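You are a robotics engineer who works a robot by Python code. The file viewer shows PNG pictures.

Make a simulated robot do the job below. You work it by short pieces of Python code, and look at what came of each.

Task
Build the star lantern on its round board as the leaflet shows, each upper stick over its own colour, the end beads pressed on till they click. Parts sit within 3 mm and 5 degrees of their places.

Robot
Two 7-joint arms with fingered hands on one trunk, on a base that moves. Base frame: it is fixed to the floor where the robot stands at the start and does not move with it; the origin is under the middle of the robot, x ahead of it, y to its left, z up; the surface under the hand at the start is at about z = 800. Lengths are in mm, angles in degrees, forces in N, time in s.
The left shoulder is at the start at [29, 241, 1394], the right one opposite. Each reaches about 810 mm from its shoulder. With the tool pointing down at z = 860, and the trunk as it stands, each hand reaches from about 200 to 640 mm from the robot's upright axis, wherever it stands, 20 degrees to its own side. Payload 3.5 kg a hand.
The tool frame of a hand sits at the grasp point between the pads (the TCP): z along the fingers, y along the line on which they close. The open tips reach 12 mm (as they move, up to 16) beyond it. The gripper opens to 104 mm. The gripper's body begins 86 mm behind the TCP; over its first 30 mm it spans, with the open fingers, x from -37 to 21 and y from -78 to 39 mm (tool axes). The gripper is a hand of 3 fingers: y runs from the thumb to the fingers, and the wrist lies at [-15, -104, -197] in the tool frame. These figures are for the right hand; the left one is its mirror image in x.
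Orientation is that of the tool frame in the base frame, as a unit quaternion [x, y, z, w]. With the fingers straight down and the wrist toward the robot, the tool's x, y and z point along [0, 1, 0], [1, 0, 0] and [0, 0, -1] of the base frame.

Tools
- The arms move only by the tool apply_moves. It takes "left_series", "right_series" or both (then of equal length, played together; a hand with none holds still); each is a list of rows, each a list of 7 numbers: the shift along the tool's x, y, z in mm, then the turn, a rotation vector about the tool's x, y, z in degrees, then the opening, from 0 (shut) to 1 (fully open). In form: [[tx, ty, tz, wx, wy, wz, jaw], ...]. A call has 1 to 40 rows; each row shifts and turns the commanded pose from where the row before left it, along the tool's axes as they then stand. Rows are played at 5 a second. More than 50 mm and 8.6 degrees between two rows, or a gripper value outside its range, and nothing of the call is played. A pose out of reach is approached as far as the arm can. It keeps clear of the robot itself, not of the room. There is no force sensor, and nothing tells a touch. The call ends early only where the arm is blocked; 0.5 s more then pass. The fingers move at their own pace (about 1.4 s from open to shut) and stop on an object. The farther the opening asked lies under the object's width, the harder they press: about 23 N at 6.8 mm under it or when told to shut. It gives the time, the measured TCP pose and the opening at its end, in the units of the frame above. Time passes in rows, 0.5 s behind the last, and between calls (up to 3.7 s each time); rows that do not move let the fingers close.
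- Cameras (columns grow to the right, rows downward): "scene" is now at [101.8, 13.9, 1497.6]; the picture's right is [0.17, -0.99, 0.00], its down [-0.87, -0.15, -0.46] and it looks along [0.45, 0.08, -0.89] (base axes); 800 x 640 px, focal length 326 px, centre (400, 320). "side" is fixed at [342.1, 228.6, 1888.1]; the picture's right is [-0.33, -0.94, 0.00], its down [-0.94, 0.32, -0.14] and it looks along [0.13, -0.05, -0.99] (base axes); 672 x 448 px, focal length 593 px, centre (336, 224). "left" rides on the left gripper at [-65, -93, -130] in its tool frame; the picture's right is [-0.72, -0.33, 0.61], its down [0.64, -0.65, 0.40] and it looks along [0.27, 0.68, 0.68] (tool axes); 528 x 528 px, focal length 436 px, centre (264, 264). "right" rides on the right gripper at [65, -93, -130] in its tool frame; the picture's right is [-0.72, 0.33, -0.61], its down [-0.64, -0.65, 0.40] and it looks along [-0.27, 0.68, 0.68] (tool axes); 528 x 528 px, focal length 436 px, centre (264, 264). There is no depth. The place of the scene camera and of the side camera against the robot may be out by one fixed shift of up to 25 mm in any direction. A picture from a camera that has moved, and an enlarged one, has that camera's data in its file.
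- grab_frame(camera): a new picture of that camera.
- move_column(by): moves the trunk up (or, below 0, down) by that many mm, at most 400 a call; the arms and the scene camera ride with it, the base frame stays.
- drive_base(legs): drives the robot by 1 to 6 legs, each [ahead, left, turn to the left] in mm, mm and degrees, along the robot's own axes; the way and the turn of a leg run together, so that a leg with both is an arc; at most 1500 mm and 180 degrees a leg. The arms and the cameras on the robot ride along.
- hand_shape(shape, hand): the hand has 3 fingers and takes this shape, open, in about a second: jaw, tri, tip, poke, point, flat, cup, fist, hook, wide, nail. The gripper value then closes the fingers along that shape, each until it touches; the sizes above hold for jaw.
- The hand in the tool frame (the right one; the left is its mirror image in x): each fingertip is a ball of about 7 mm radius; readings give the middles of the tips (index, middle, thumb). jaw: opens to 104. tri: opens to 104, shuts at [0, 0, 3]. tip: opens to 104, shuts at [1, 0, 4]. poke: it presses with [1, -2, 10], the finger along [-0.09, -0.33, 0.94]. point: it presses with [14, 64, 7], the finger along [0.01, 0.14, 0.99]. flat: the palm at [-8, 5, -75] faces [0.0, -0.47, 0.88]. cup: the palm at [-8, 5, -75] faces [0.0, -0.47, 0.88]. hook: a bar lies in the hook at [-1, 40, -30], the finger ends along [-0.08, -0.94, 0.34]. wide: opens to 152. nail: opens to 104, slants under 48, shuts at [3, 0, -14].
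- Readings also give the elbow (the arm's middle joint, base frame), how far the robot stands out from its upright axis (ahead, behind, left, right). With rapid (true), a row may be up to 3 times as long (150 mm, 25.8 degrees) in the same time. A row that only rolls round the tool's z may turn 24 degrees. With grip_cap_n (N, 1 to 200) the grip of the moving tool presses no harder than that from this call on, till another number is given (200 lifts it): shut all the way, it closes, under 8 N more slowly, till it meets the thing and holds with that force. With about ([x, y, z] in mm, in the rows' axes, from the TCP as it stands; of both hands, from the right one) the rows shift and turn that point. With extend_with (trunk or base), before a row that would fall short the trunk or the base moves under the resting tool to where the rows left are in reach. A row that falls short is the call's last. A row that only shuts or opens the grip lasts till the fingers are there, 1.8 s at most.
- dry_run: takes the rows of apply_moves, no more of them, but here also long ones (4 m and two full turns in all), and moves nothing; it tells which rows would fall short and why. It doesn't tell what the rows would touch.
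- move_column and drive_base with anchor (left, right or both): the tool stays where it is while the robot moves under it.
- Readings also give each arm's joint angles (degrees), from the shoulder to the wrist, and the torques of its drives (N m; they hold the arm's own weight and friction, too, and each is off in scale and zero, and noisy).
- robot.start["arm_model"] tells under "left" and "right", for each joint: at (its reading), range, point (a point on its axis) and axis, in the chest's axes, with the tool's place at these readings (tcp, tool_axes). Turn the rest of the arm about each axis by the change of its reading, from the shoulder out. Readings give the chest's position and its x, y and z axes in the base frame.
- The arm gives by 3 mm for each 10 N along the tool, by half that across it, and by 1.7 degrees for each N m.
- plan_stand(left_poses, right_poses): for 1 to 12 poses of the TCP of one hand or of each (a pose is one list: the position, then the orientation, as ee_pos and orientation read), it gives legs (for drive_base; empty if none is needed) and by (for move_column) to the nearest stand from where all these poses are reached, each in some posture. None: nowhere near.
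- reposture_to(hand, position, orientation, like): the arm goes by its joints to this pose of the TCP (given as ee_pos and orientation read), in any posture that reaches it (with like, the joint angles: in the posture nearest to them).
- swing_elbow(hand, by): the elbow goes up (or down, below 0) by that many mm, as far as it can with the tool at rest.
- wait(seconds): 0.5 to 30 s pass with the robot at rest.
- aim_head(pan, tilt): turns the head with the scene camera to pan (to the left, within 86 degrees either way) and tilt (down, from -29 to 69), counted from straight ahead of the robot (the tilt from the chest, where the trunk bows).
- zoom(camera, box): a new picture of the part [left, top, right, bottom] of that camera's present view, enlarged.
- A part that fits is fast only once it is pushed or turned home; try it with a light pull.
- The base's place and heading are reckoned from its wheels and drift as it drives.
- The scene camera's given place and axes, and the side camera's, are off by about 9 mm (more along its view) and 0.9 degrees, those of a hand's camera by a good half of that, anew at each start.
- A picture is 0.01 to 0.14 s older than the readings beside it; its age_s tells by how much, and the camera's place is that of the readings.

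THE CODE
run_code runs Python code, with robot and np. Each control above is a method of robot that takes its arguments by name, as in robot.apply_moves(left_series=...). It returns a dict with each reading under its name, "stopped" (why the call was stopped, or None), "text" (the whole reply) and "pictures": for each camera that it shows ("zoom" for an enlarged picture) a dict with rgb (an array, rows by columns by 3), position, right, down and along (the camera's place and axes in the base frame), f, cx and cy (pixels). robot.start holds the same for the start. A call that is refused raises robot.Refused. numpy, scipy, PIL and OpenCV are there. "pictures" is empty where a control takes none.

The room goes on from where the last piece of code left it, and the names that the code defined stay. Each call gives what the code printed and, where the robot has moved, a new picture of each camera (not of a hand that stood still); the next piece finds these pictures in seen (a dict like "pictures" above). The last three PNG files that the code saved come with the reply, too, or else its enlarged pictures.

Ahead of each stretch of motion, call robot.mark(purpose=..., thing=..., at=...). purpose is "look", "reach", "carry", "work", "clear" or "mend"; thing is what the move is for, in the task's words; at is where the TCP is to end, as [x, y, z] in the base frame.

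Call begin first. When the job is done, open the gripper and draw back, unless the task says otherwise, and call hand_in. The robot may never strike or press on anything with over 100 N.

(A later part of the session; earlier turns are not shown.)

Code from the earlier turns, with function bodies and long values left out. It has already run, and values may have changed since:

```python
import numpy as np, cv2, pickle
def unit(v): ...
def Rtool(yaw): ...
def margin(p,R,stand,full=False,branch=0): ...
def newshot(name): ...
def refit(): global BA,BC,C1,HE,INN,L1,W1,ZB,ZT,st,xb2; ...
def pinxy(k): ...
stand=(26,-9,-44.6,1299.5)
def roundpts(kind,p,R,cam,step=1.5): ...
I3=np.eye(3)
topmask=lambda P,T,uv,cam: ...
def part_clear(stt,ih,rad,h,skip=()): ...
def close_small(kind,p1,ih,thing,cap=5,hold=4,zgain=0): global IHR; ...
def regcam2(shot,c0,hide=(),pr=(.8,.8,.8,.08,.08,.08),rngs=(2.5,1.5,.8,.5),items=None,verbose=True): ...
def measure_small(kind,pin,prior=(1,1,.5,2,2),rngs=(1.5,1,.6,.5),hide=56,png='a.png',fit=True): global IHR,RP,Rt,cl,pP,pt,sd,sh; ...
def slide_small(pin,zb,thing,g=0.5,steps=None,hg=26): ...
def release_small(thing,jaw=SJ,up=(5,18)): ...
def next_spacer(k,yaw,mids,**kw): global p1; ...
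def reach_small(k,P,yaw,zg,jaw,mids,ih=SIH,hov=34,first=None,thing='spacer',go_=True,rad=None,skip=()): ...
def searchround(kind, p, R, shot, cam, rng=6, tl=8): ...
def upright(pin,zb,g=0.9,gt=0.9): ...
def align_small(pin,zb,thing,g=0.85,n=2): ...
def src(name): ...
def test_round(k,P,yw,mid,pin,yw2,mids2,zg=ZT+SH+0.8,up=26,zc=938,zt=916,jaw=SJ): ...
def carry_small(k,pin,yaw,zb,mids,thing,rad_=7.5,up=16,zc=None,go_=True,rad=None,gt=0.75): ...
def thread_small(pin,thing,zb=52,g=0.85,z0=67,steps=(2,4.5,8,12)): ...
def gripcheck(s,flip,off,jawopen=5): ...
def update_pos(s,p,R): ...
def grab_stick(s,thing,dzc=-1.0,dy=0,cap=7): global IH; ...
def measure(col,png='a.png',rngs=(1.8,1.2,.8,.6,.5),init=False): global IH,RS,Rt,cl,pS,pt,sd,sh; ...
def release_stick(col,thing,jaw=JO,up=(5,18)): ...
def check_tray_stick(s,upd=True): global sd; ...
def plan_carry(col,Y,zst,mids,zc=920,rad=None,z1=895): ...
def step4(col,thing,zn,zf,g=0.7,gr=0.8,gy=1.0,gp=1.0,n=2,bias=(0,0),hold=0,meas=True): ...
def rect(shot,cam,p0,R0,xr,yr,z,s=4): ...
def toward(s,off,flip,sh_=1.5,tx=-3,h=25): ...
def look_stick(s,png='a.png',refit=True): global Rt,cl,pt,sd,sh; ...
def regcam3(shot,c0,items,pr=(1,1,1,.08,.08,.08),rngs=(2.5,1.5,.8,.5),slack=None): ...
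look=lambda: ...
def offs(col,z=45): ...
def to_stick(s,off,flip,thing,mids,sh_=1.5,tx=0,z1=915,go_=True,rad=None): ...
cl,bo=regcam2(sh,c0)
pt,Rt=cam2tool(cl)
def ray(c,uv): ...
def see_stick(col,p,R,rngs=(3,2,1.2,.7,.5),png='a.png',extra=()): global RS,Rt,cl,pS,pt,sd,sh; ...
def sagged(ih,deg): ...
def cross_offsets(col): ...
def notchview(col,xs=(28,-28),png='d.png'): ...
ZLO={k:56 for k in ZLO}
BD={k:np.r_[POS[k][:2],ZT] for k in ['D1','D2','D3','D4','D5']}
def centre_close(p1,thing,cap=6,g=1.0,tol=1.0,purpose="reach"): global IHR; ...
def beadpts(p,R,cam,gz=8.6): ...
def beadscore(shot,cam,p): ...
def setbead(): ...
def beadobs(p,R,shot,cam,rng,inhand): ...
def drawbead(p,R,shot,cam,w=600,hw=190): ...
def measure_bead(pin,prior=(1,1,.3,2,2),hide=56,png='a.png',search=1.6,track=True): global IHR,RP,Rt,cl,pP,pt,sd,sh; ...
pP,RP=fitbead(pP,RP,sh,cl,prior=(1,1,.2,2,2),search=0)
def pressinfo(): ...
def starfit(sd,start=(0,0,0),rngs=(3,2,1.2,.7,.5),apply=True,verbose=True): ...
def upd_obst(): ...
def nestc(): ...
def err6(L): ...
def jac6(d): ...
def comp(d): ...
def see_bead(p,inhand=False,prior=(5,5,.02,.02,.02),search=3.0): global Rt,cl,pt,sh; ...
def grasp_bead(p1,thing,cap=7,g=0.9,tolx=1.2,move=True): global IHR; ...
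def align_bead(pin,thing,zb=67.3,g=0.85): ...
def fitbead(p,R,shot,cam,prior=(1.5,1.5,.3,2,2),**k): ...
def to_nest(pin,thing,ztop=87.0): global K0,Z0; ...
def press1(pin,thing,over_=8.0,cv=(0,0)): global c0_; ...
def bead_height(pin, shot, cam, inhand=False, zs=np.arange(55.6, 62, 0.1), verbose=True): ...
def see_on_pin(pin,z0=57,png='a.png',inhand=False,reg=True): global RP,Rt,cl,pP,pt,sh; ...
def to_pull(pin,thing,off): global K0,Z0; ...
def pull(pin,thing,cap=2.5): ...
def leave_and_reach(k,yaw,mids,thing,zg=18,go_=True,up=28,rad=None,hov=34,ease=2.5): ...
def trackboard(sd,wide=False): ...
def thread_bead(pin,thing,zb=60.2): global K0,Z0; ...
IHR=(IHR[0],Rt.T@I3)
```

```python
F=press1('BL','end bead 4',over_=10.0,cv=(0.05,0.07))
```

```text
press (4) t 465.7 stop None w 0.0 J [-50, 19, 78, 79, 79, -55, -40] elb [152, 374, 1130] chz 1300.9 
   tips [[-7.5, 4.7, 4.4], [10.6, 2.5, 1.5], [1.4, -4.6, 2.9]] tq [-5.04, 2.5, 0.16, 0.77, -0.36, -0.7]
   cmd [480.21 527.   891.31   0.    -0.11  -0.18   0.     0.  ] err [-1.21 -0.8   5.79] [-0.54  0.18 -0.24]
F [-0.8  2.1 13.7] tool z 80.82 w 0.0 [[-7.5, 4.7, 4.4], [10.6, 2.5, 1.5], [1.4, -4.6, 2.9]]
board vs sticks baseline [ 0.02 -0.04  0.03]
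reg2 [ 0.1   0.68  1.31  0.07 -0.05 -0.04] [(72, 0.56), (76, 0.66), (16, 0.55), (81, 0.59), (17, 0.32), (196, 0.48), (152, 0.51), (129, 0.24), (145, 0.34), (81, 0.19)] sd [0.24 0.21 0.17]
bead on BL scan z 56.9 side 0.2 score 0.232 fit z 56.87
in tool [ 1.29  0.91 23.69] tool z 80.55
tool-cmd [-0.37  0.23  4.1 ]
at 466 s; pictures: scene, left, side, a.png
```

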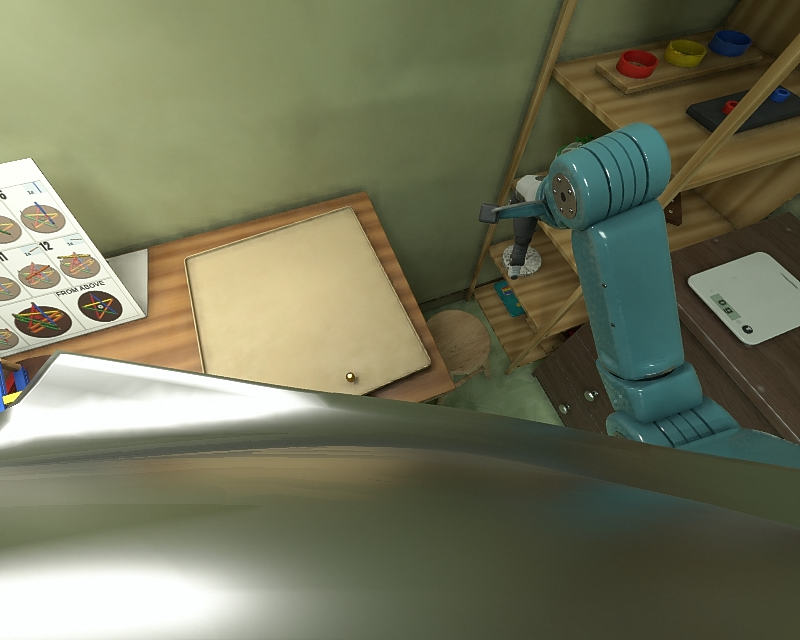

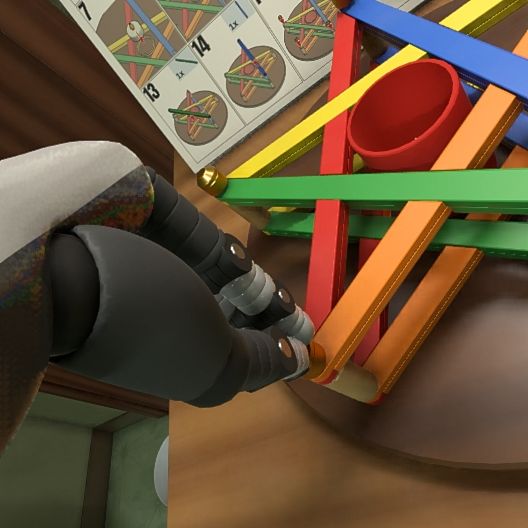

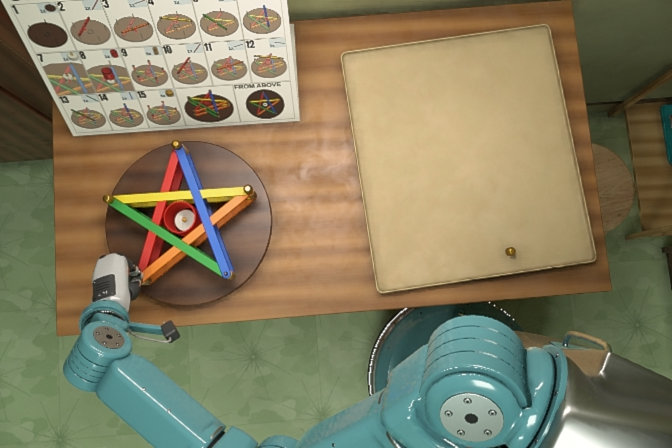

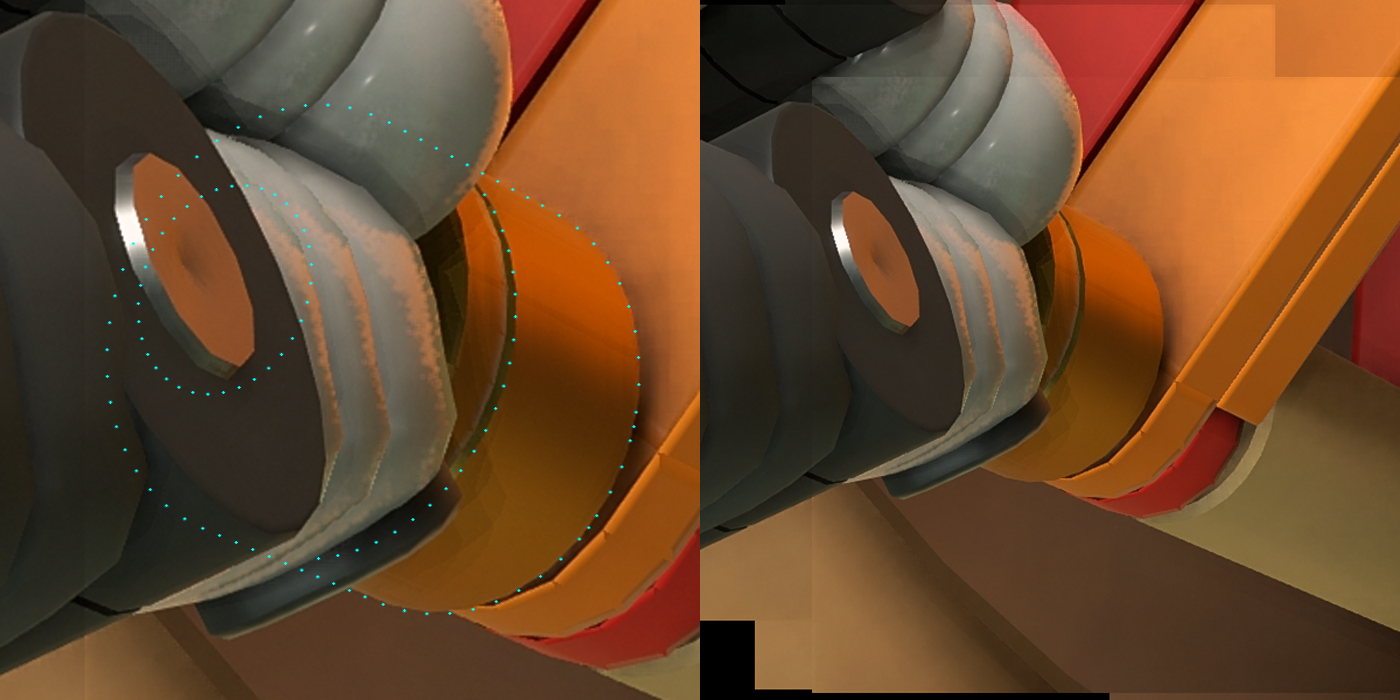

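```python
to_pull('BL','end bead 4',np.array([-2.0,-0.3,-2.9]))
d=Rt.T@(pP-pt)
if pP[2]-ZB<57.3 and np.linalg.norm(d[:2]-[1.5,1.2])<3: pull('BL','end bead 4',cap=2.2)
```

```text
to pull (5) t 467.8 stop None w 24.2 J [-49, 19, 78, 78, 79, -54, -42] elb [153, 372, 1125] chz 1299.6 
   tips [[-6.0, 19.1, 4.5], [11.3, 19.2, 3.6], [-0.7, -20.0, 2.8]] tq [-6.49, 4.6, 5.36, 2.47, 0.45, 0.66]
   cmd [481.7  527.41 887.36   0.    -0.11  -0.18   0.     0.23] err [-2.7  -1.81 -1.56] [-0.14 -0.23 -0.24]
reg2 [-0.04  0.28  1.36 -0.02 -0.08 -0.04] [(68, 0.56), (78, 0.72), (25, 0.57), (86, 0.63), (19, 0.36), (168, 0.41), (141, 0.5), (124, 0.32), (143, 0.3), (73, 0.17)] sd [0.25 0.22 0.19]
bead on BL scan z 57.2 side 0.3 score 0.454 fit z 57.1
in tool [ 1.86  1.51 12.62] tool z 69.73
tool-cmd [-2.17 -0.78 -2.78]
pinch (2) t 469.0 stop None w 10.1 J [-49, 19, 78, 78, 79, -54, -42] elb [153, 372, 1125] chz 1299.5 
   tips [[-6.2, 11.9, 3.5], [10.8, 11.8, 4.2], [0.1, -13.3, 2.8]] tq [-6.91, 4.18, 5.06, 2.02, 0.1, 0.08]
   cmd [481.7  527.41 887.36   0.    -0.11  -0.18   0.     0.  ] err [-2.6  -2.41 -2.26] [-0.3  -0.23 -0.32]
F [ 2.7  0.7 -0.1] tool z 69.03 w 10.1 [[-6.2, 11.9, 3.5], [10.8, 11.8, 4.2], [0.1, -13.3, 2.8]]
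light pull (2) t 469.7 stop None w 10.3 J [-49, 19, 78, 78, 79, -55, -41] elb [153, 376, 1125] chz 1299.5 
   tips [[-6.2, 11.9, 3.5], [11.7, 11.7, 4.7], [0.1, -13.3, 2.8]] tq [-7.75, 5.01, 6.44, 2.89, 0.38, 0.6]
   cmd [481.7  527.41 891.56   0.    -0.11  -0.18   0.     0.  ] err [-2.9  -0.61 -3.56] [-0.14 -0.23 -0.32]
F [ 2.4 -0.1 -4.3] tool z 71.93 w 10.3 [[-6.2, 11.9, 3.5], [11.7, 11.7, 4.7], [0.1, -13.3, 2.8]]
force on hand [-0.29 -0.78 -4.2 ] sd [0.79 0.47 1.15] res [-0.31 -0.46 -0.19  0.09  0.07  0.07 -0.02]
board vs sticks baseline [ 0.02 -0.05  0.03]
reg2 [ 0.08  0.96  1.44 -0.06 -0.05 -0.02] [(67, 0.51), (76, 0.73), (37, 0.73), (87, 0.66), (18, 0.39), (173, 0.41), (136, 0.47), (122, 0.33), (146, 0.33), (77, 0.18)] sd [0.25 0.23 0.19]
bead on BL scan z 56.9 side 0.2 score 0.288 fit z 56.95
in tool [ 1.36  1.08 15.  ] tool z 71.96
at 470 s; pictures: scene, left, side, a.png
```

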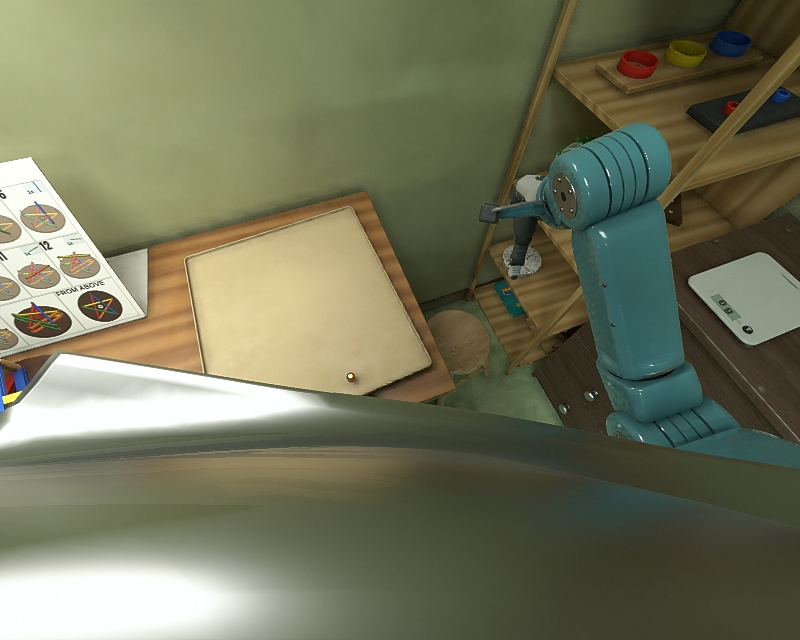

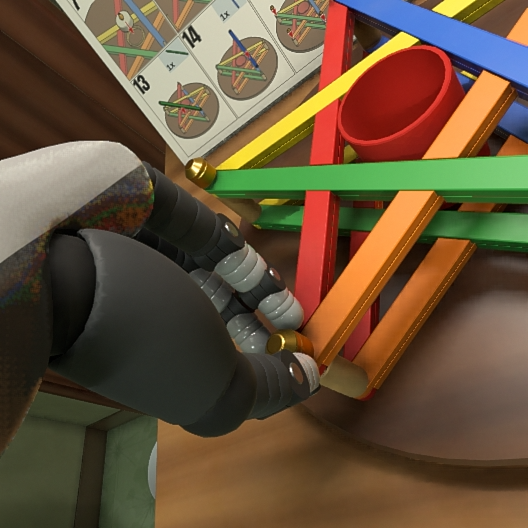

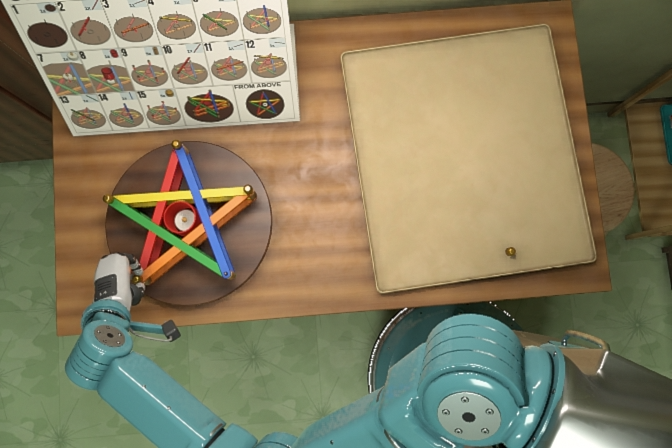

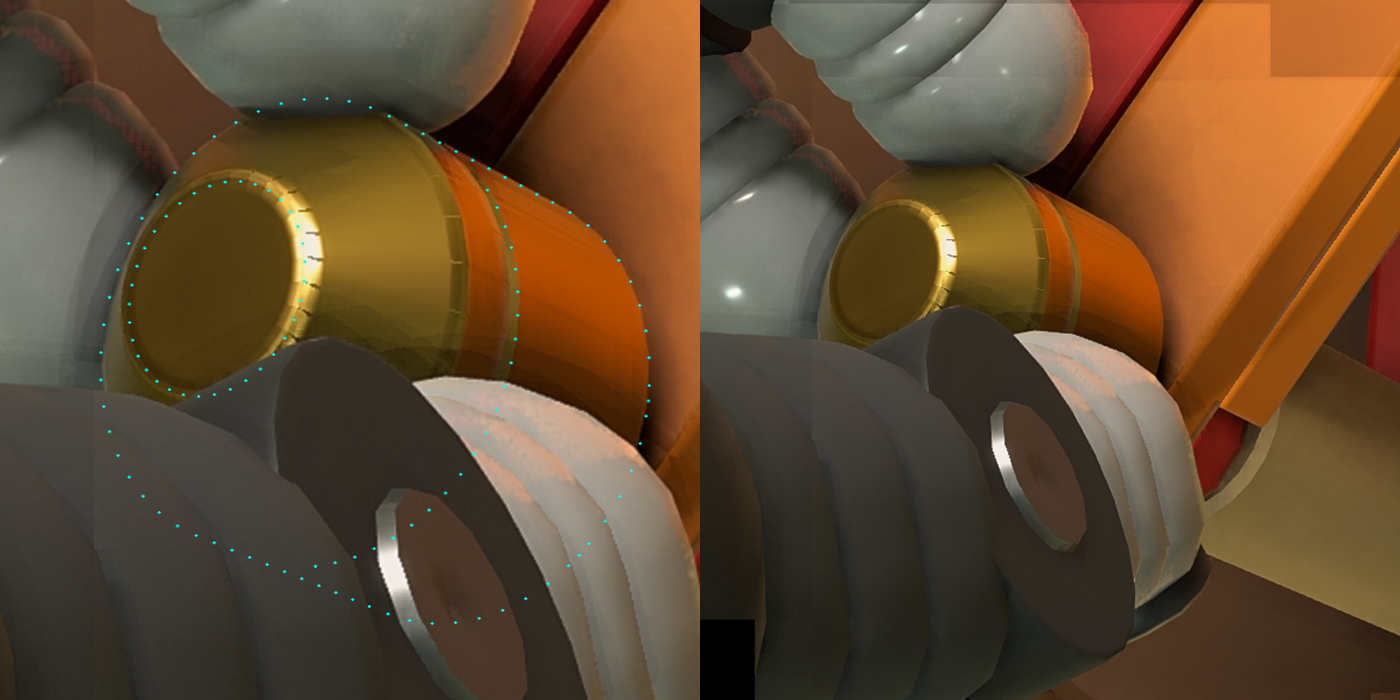

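```python
BEADED=['T','R','L','BL']; ZLO['BL']=70; upd_obst()
for yw,mid in [(-70,(450,110,910,-45)),(-80,(450,110,910,-50)),(-70,(420,130,910,-45))]:
    stt=leave_and_reach('D4',yw,[mid],'end bead 5',zg=19,up=28,ease=1.0,go_=False)
    print([int(margin(s[:3],Rtool(s[3]),stand)) for s in stt])
```

```text
{} 22 every row is in reach
[38, 37, 35, 34, 32, 29, 26, 24, 19, 14, 11, 8, 5, 4, 3, 3, 4, 6, 9, 13, 17, 18]
{} 22 every row is in reach
[38, 37, 35, 34, 33, 29, 27, 25, 20, 15, 12, 9, 7, 5, 4, 4, 5, 7, 10, 14, 18, 19]
{'BR': 26} 22 every row is in reach
[38, 37, 35, 34, 32, 28, 25, 23, 18, 13, 9, 5, 3, 1, 1, 1, 3, 5, 9, 14, 17, 18]
at 470 s; pictures: scene, side
```

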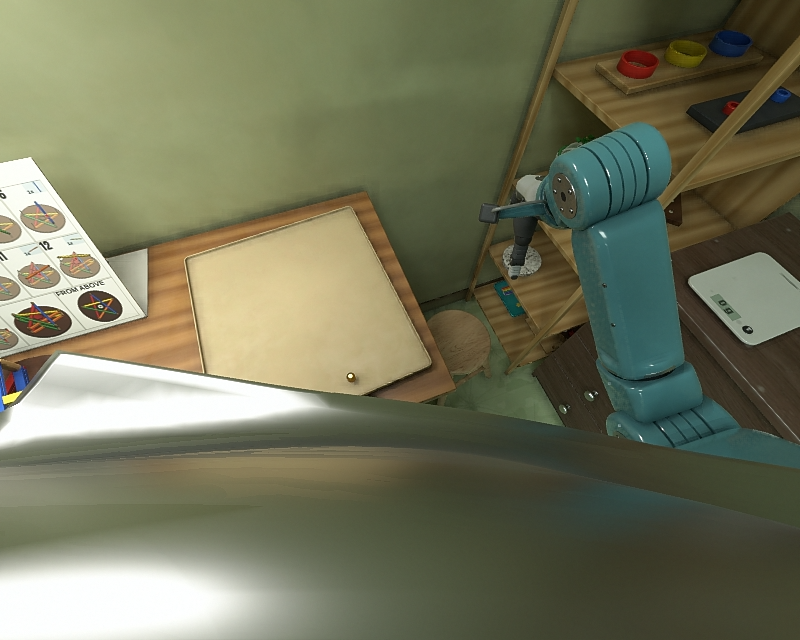

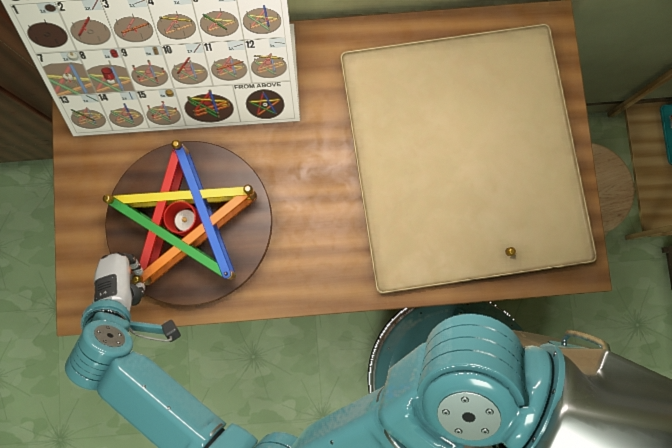

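```python
for yw,mids in [(-75,[(495,280,913,-28),(455,10,868,-58)]),(-75,[(490,280,913,-28),(430,-10,862,-60)])]:
    stt=leave_and_reach('D4',yw,mids,'end bead 5',zg=19,up=28,ease=1.0,go_=False,hov=30)
    print([int(margin(s[:3],Rtool(s[3]),stand)) for s in stt])
print(np.round(stt[:,:4]))
```

```text
{} 22 every row is in reach
[38, 37, 34, 34, 34, 31, 30, 27, 22, 19, 16, 14, 13, 13, 13, 13, 12, 11, 11, 14, 17, 18]
{} 22 every row is in reach
[38, 37, 34, 34, 34, 31, 29, 26, 22, 18, 15, 13, 11, 11, 11, 12, 12, 12, 12, 14, 17, 18]
[[482. 527. 891.   0.]
 [482. 527. 902.   0.]
 [482. 516. 919.  -1.]
 [483. 481. 918.  -5.]
 [485. 440. 917. -10.]
 [486. 399. 916. -15.]
 [487. 358. 915. -19.]
 [486. 317. 913. -24.]
 [484. 276. 909. -28.]
 [479. 235. 904. -33.]
 [472. 195. 898. -37.]
 [464. 155. 891. -42.]
 [456. 116. 884. -46.]
 [448.  76. 877. -50.]
 [436.  37. 871. -55.]
 [418.   1. 865. -60.]
 [394. -32. 860. -64.]
 [363. -58. 857. -68.]
 [330. -81. 854. -72.]
 [310. -95. 844. -75.]
 [310. -95. 828. -75.]
 [310. -95. 823. -75.]]
at 470 s; pictures: scene, side
```

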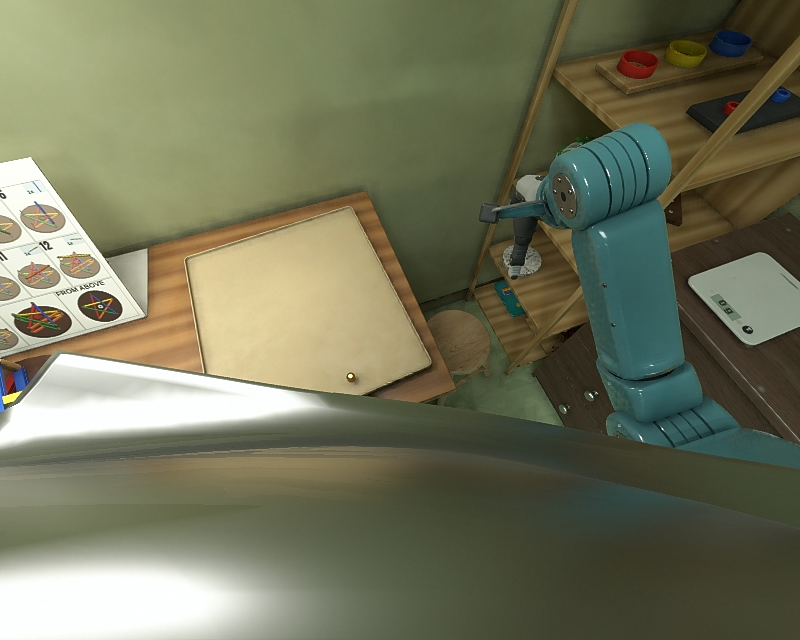

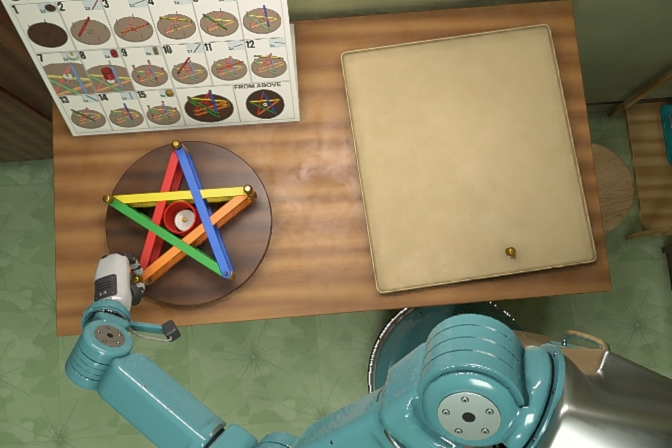

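```python
stt=leave_and_reach('D4',-75,[(490,280,913,-28),(430,-10,862,-60)],'end bead 5',zg=19,up=28,ease=1.0,hov=30)
p1,R1=see_bead(BD['D4'])
sd=newshot('side'); trackboard(sd)
```

```text
{} 22 every row is in reach
toD4 (22) t 474.5 stop None w 30.5 J [-26, 14, -17, 126, 9, -58, -10] elb [184, 264, 1028] chz 1298.0 
   tips [[-5.8, 22.2, 3.5], [11.3, 22.0, 4.3], [0.1, -22.3, 3.4]] tq [-0.57, 0.26, 0.51, 5.34, 0.26, 0.9]
   cmd [309.89 -95.44 822.95 -75.     0.     0.     0.     0.29] err [ 0.91 -1.26 -1.95] [-0.16  0.33 -0.17]
bead fit [(68, 0.26), (15, -0.3), (22, -0.09)] mad 0.27 x [-0.21 -0.89 -0.   -0.    0.  ] sd [0.03 0.03 0.02 0.02 0.02]
moved [-0.21 -0.89 -0.  ] in tool [ 0.57  0.13 16.89] axis [0. 0.] [[-5.8, 22.2, 3.5], [11.3, 22.0, 4.3], [0.1, -22.3, 3.4]]
board vs sticks baseline [ 0.02 -0.04  0.03]
at 475 s; pictures: scene, left, side, a.png
```

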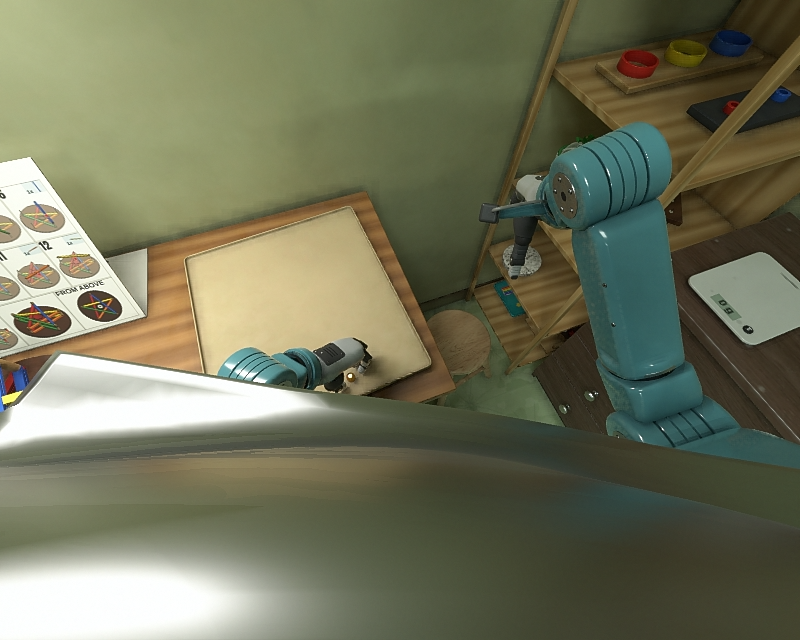

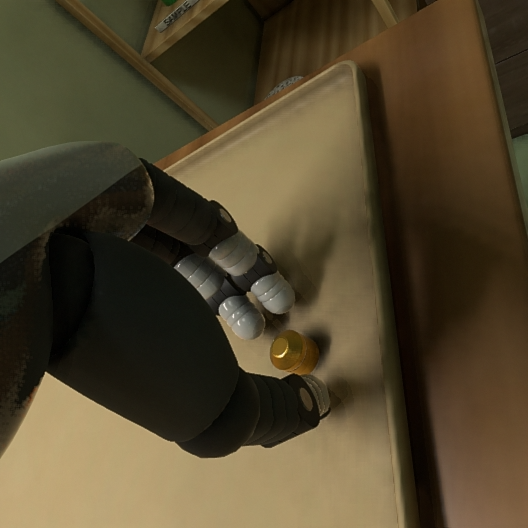

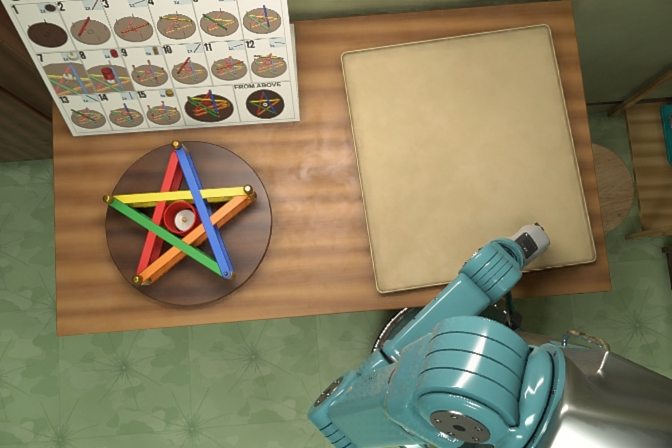

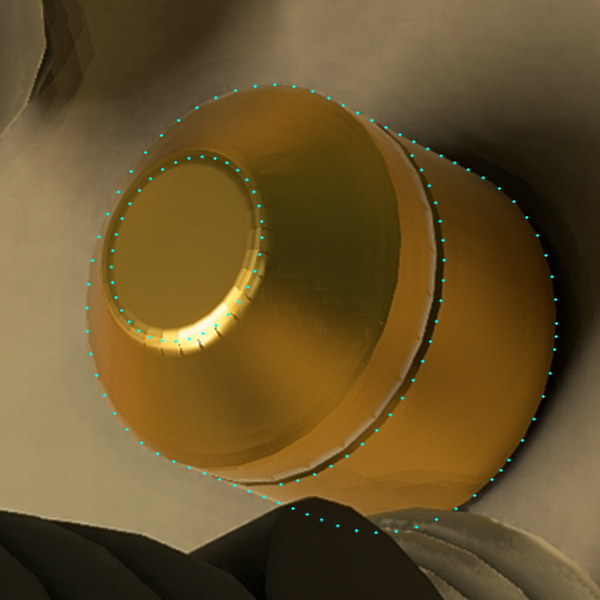

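```python
BIH=np.array([1.2,1.0,13.2]); p1=grasp_bead(p1,'end bead 5')
```

```text
down (2) t 475.4 stop None w 26.4 J [-26, 14, -17, 125, 9, -57, -10] elb [184, 264, 1028] chz 1298.0 
   tips [[-5.3, 16.6, 3.5], [11.2, 18.9, 2.0], [-0.4, -14.6, 0.7]] tq [-0.08, 0.64, 0.16, 5.05, 0.15, 0.83]
   cmd [309.16 -94.82 819.25 -75.     0.     0.     0.     0.24] err [ 0.64 -2.28 -2.45] [-0.16  0.33 -0.17]
bead fit [(42, -0.02), (15, -0.0), (13, -0.28)] mad 0.29 x [ 0.42 -1.19  0.    0.    0.  ] sd [0.03 0.04 0.02 0.02 0.02]
moved [ 0.42 -1.19  0.  ] in tool [ 0.99  1.45 13.44] axis [ 0. -0.] [[-5.3, 16.6, 3.5], [11.2, 18.9, 2.0], [-0.4, -14.6, 0.7]]
force on hand [-0.23  0.41  1.07] sd [0.48 0.98 1.34] res [ 0.51  0.35 -0.38  0.02 -0.07 -0.06  0.04]
close (3) t 476.7 stop None w 6.6 J [-26, 14, -17, 125, 9, -57, -10] elb [184, 264, 1028] chz 1298.0 
   tips [[-7.5, 10.9, 2.6], [10.8, 9.2, 4.1], [0.4, -13.6, 3.7]] tq [-0.5, 0.56, 0.16, 4.76, 0.16, 0.98]
   cmd [309.16 -94.82 819.25 -75.     0.     0.     0.     0.  ] err [ 0.74 -2.18 -2.45] [-0.16  0.33 -0.17]
bead fit [(40, -0.13), (15, -0.19), (11, 0.04)] mad 0.23 x [ 0.5  -0.28  0.02 -1.02 -0.87] sd [0.07 0.07 0.1  0.49 0.33]
moved [ 0.64 -0.44  0.02] in tool [ 1.4   2.18 13.44] axis [-0.9  1. ] [[-7.5, 10.9, 2.6], [10.8, 9.2, 4.1], [0.4, -13.6, 3.7]]
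nest [ 0.7  0.  13.6]
at 477 s; pictures: scene, left, side, a.png
```

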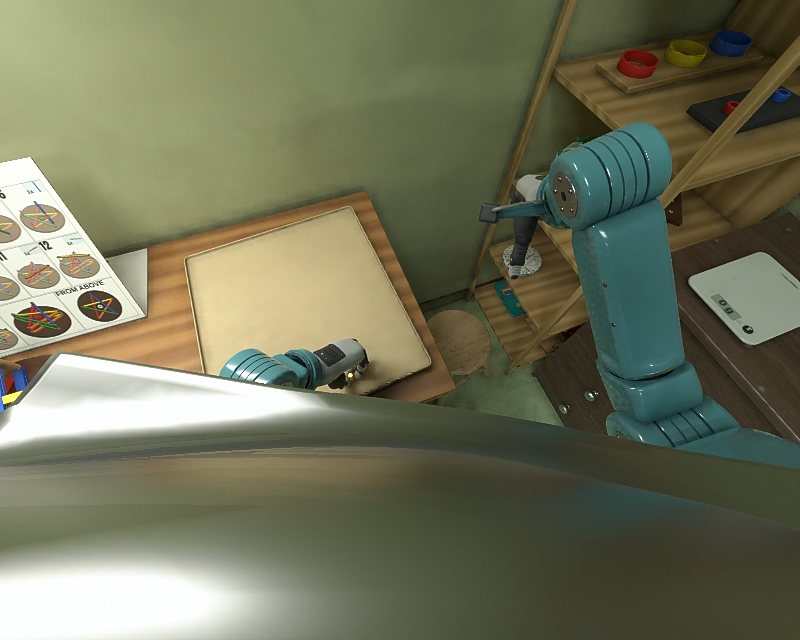

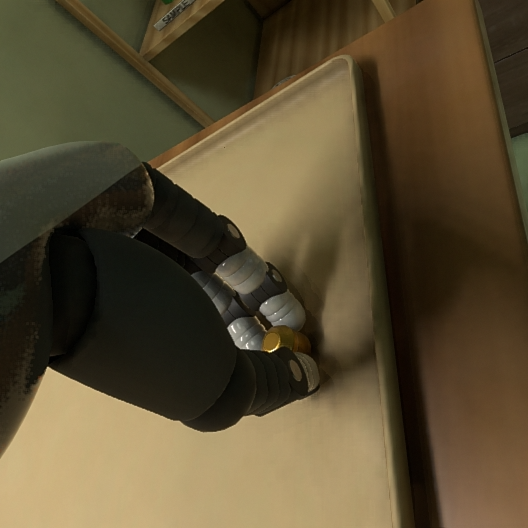

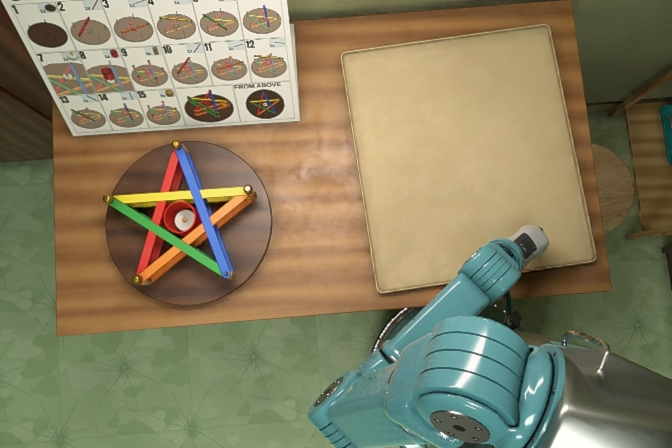

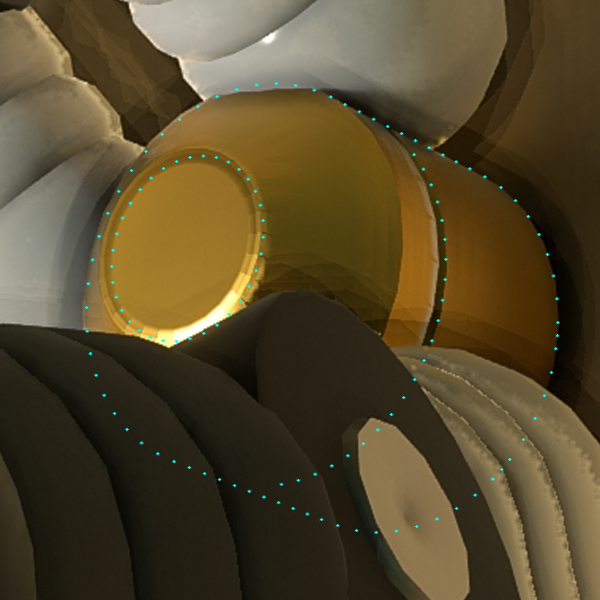

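```python
v=Rt.T@unit(p1-cl.pos); IHR=(IHR[0]-v*(IHR[0][2]-12.4)/v[2],Rt.T@I3); print(IHR[0])
mids=[(430,-10,862,-66),(478,230,906,-53)]
stt=carry_small('D4','BR',-45,71.5,mids,'end bead 5',rad_=8,up=24,zc=912,rad=[12,100,100,12],go_=False); mg=[int(margin(s[:3],Rtool(s[3]),stand)) for s in stt]; print(mg)
assert min(mg)>7
stt=carry_small('D4','BR',-45,71.5,mids,'end bead 5',rad_=8,up=24,zc=912,rad=[12,100,100,12])
measure_bead('BR',search=2.6,prior=(1.5,1.5,.3,2,2))
```

```text
[ 0.94  1.48 12.4 ]
part clear {'BR': 6}
clear {'BR': 5}
18 every row is in reach [438.93 387.61 898.75 -45.    -0.04   0.18  -0.     0.  ]
[18, 14, 13, 13, 13, 13, 13, 14, 15, 17, 20, 24, 28, 27, 26, 25, 26, 26]
part clear {'BR': 6}
clear {'BR': 5}
18 every row is in reach [438.93 387.61 898.75 -45.    -0.04   0.18  -0.     0.  ]
carryD4 (18) t 480.8 stop None w 4.9 J [-52, 12, 72, 98, 90, -71, -71] elb [118, 360, 1130] chz 1300.1 
   tips [[-7.5, 10.9, 2.6], [12.0, 8.7, 3.8], [-0.3, -12.9, 3.5]] tq [-5.74, 3.74, 4.9, 2.42, 0.52, 0.38]
   cmd [438.93 387.61 898.75 -45.    -0.04   0.18  -0.     0.  ] err [-2.83  0.19 -3.25] [-0.16 -0.01 -0.03]
board vs sticks baseline [ 0.13 -0.07  0.07]
reg2 [-0.53  0.15  0.39 -0.14  0.11 -0.01] [(6, 0.29), (37, 0.57), (22, 0.44), (120, 0.41), (23, 0.58), (64, 0.38), (29, 0.31), (73, 0.24), (142, 0.44), (26, 0.25)] sd [0.26 0.28 0.26]
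bead fit [(36, 0.17), (13, -0.54), (9, -0.05)] mad 0.44 x [ 0.16  0.27 -0.19 -2.93 -1.24] sd [0.23 0.08 0.27 0.61 0.4 ]
in hand [ 1.31  1.9  12.57] tool-cmd [-1.73 -0.02 -3.41] | bottom err [-1.16 -0.05] z 67.92 axis [-2.52  1.96]
at 481 s; pictures: scene, left, side, a.png
```

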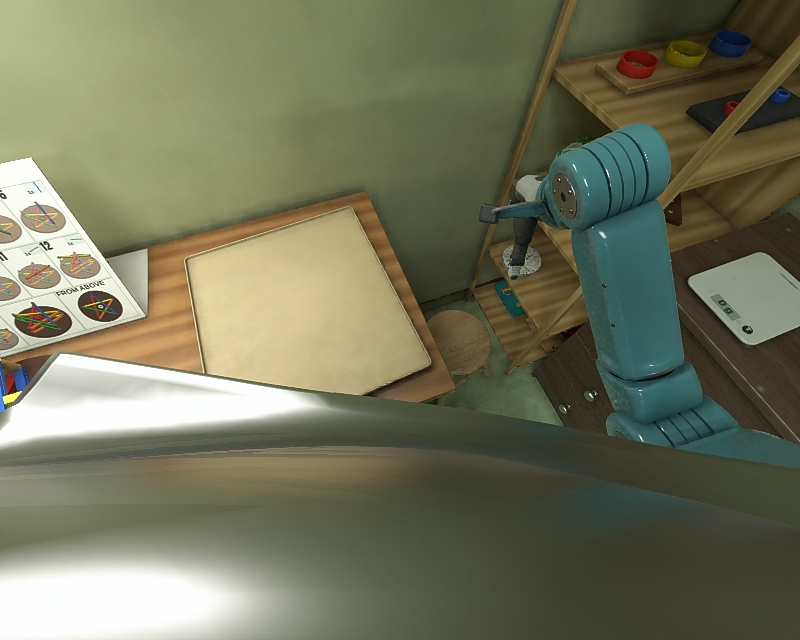

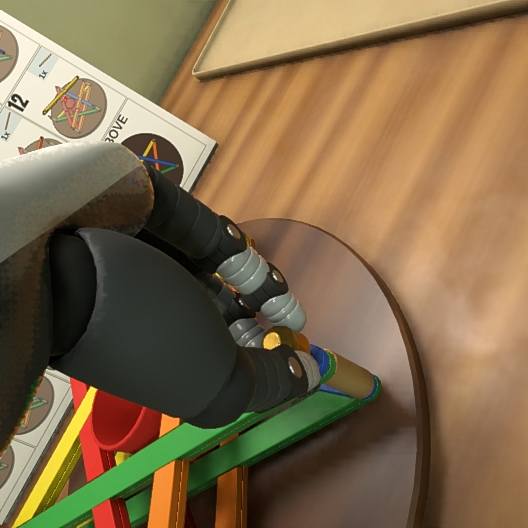

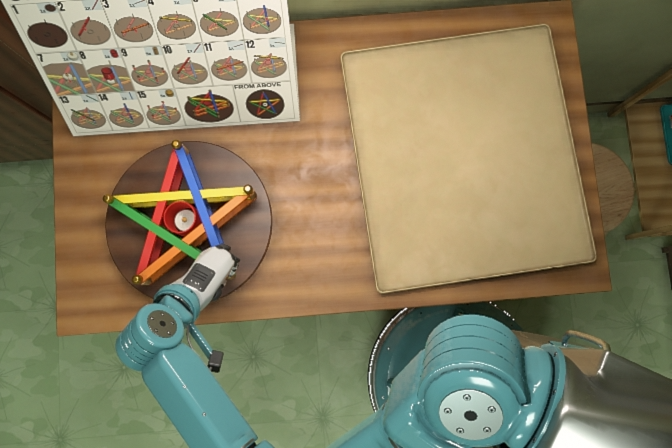

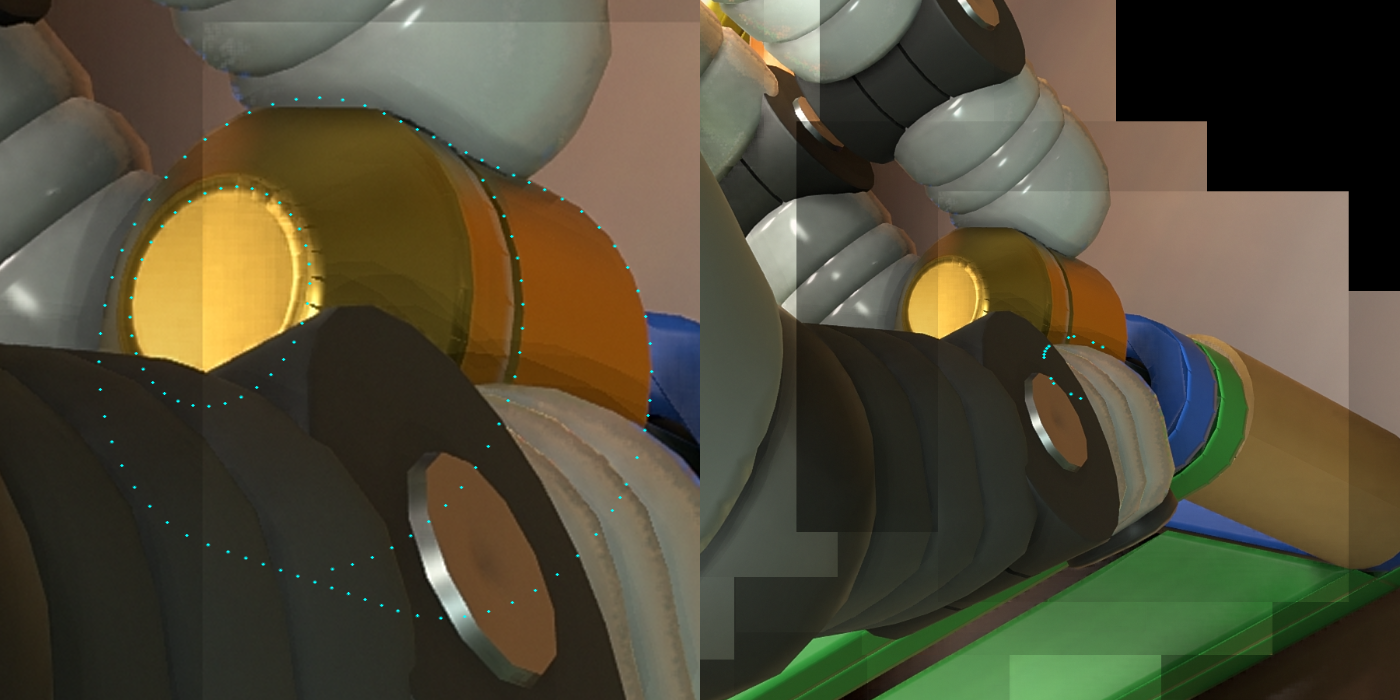

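```python
F=thread_bead('BR','end bead 5',zb=60.4)
```

```text
thread (3) t 481.6 stop None w 4.9 J [-52, 12, 71, 97, 90, -70, -71] elb [118, 358, 1123] chz 1300.1 
   tips [[-7.5, 10.9, 2.6], [12.0, 8.7, 3.8], [-0.3, -12.9, 3.5]] tq [-5.79, 3.19, 4.9, 2.62, 0.55, 0.34]
   cmd [439.86 387.65 891.23 -45.    -0.04   0.18  -0.     0.  ] err [-2.06 -0.95 -2.13] [-0.16 -0.01 -0.03]
F [ 0.3  0.1 -0.2] tool z 74.09 w 4.9 [[-7.5, 10.9, 2.6], [12.0, 8.7, 3.8], [-0.3, -12.9, 3.5]]
reg2 [-0.65  0.31  0.41 -0.12  0.04 -0.05] [(15, 0.45), (40, 0.46), (17, 0.54), (119, 0.49), (21, 0.5), (67, 0.37), (36, 0.28), (69, 0.29), (124, 0.41), (21, 0.32)] sd [0.25 0.27 0.26]
bead fit [(36, -0.01), (12, -0.45), (9, -0.16)] mad 0.4 x [ 0.15 -0.03 -0.21 -0.43  0.05] sd [0.33 0.11 0.4  0.61 0.4 ]
in hand [ 1.37  2.1  12.78] tool-cmd [-0.84 -0.39 -2.54] | bottom err [ 0.83 -0.46] z 61.06 axis [-2.67  2.3 ]
at 482 s; pictures: scene, left, side, a.png
```

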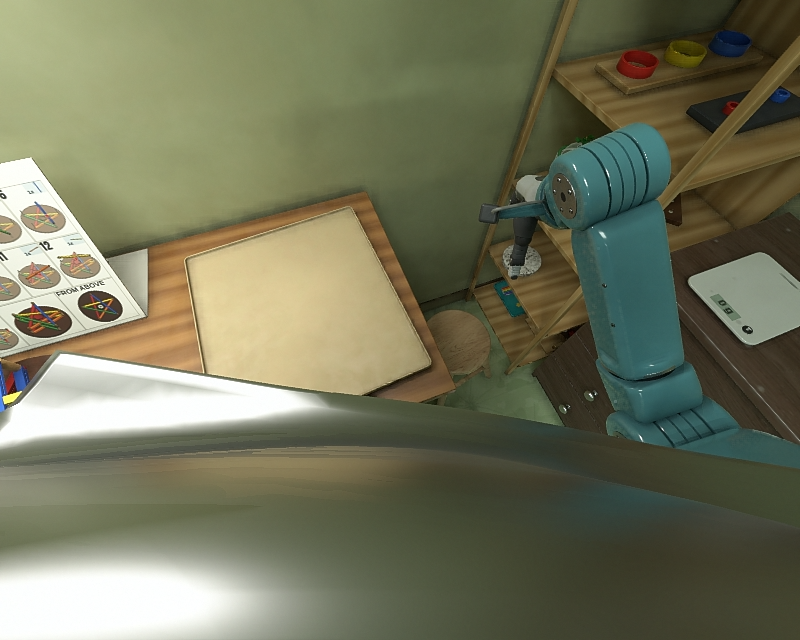

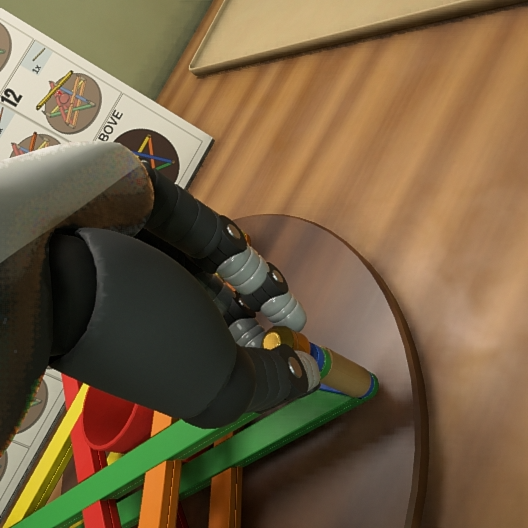

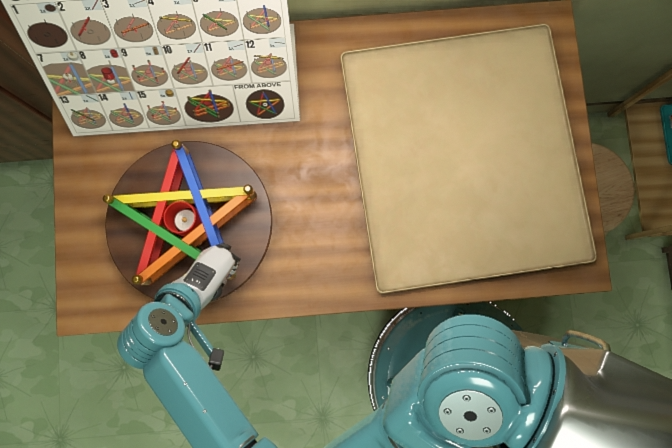

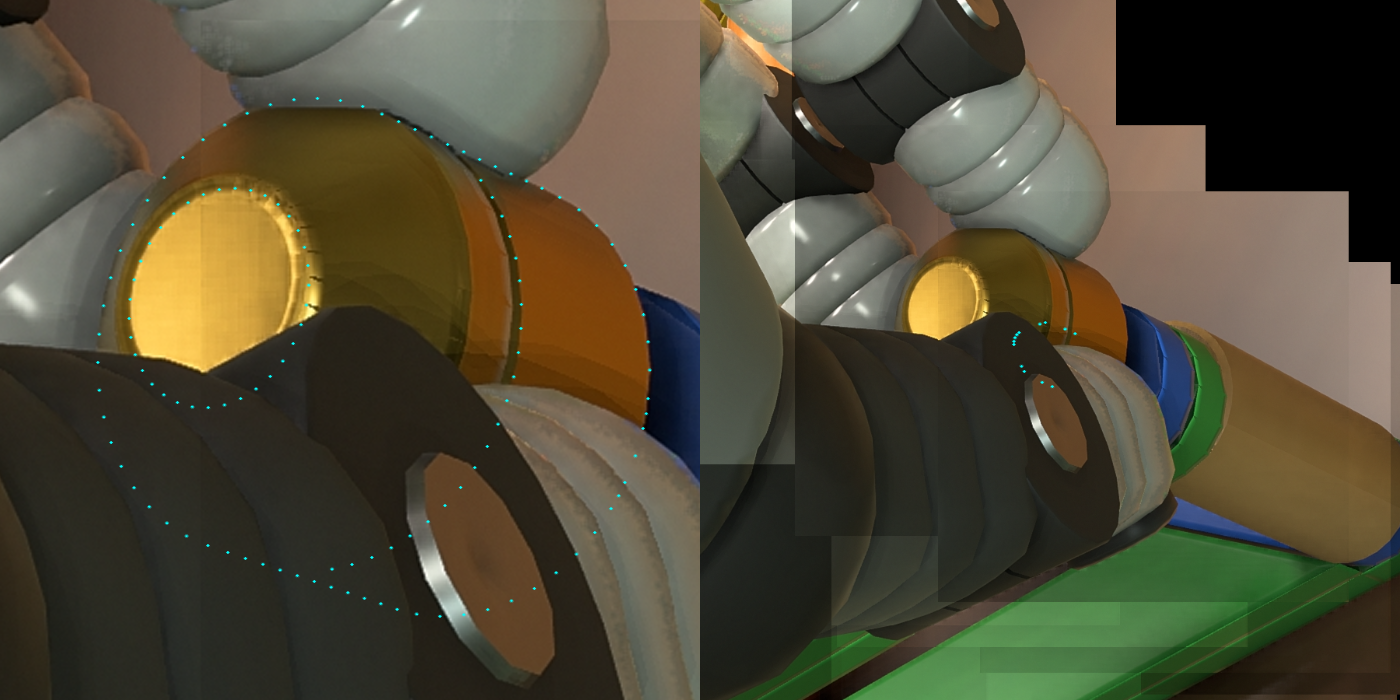

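```python
to_nest('BR','end bead 5',ztop=87.0)
```

```text
nest (5) t 485.5 stop None w 0.0 J [-53, 12, 72, 100, 91, -71, -70] elb [120, 360, 1133] chz 1300.1 
   tips [[-5.8, 4.9, 4.7], [11.3, 3.7, 3.2], [0.8, -4.2, 1.8]] tq [-6.22, 3.28, 5.27, 2.52, 0.59, 0.25]
   cmd [437.41 388.05 903.9  -45.    -0.04   0.18  -0.     0.  ] err [-1.21 -3.45 -1.7 ] [-0.1   0.14 -0.03]
reg2 [-0.08  0.58 -0.47 -0.09  0.03 -0.03] [(6, 0.49), (38, 0.53), (11, 0.34), (125, 0.51), (23, 0.55), (69, 0.45), (59, 0.5), (82, 0.41), (175, 0.41), (29, 0.24)] sd [0.26 0.28 0.24]
bead on BR scan z 57.9 side -0.0 score 0.299 fit z 57.89
in tool [ 3.31  2.35 29.41] tool z 87.28
nest [2.7 4.2 8.6] tool-cmd [-0.84 -1.5  -1.76]
at 485 s; pictures: scene, left, side, a.png
```

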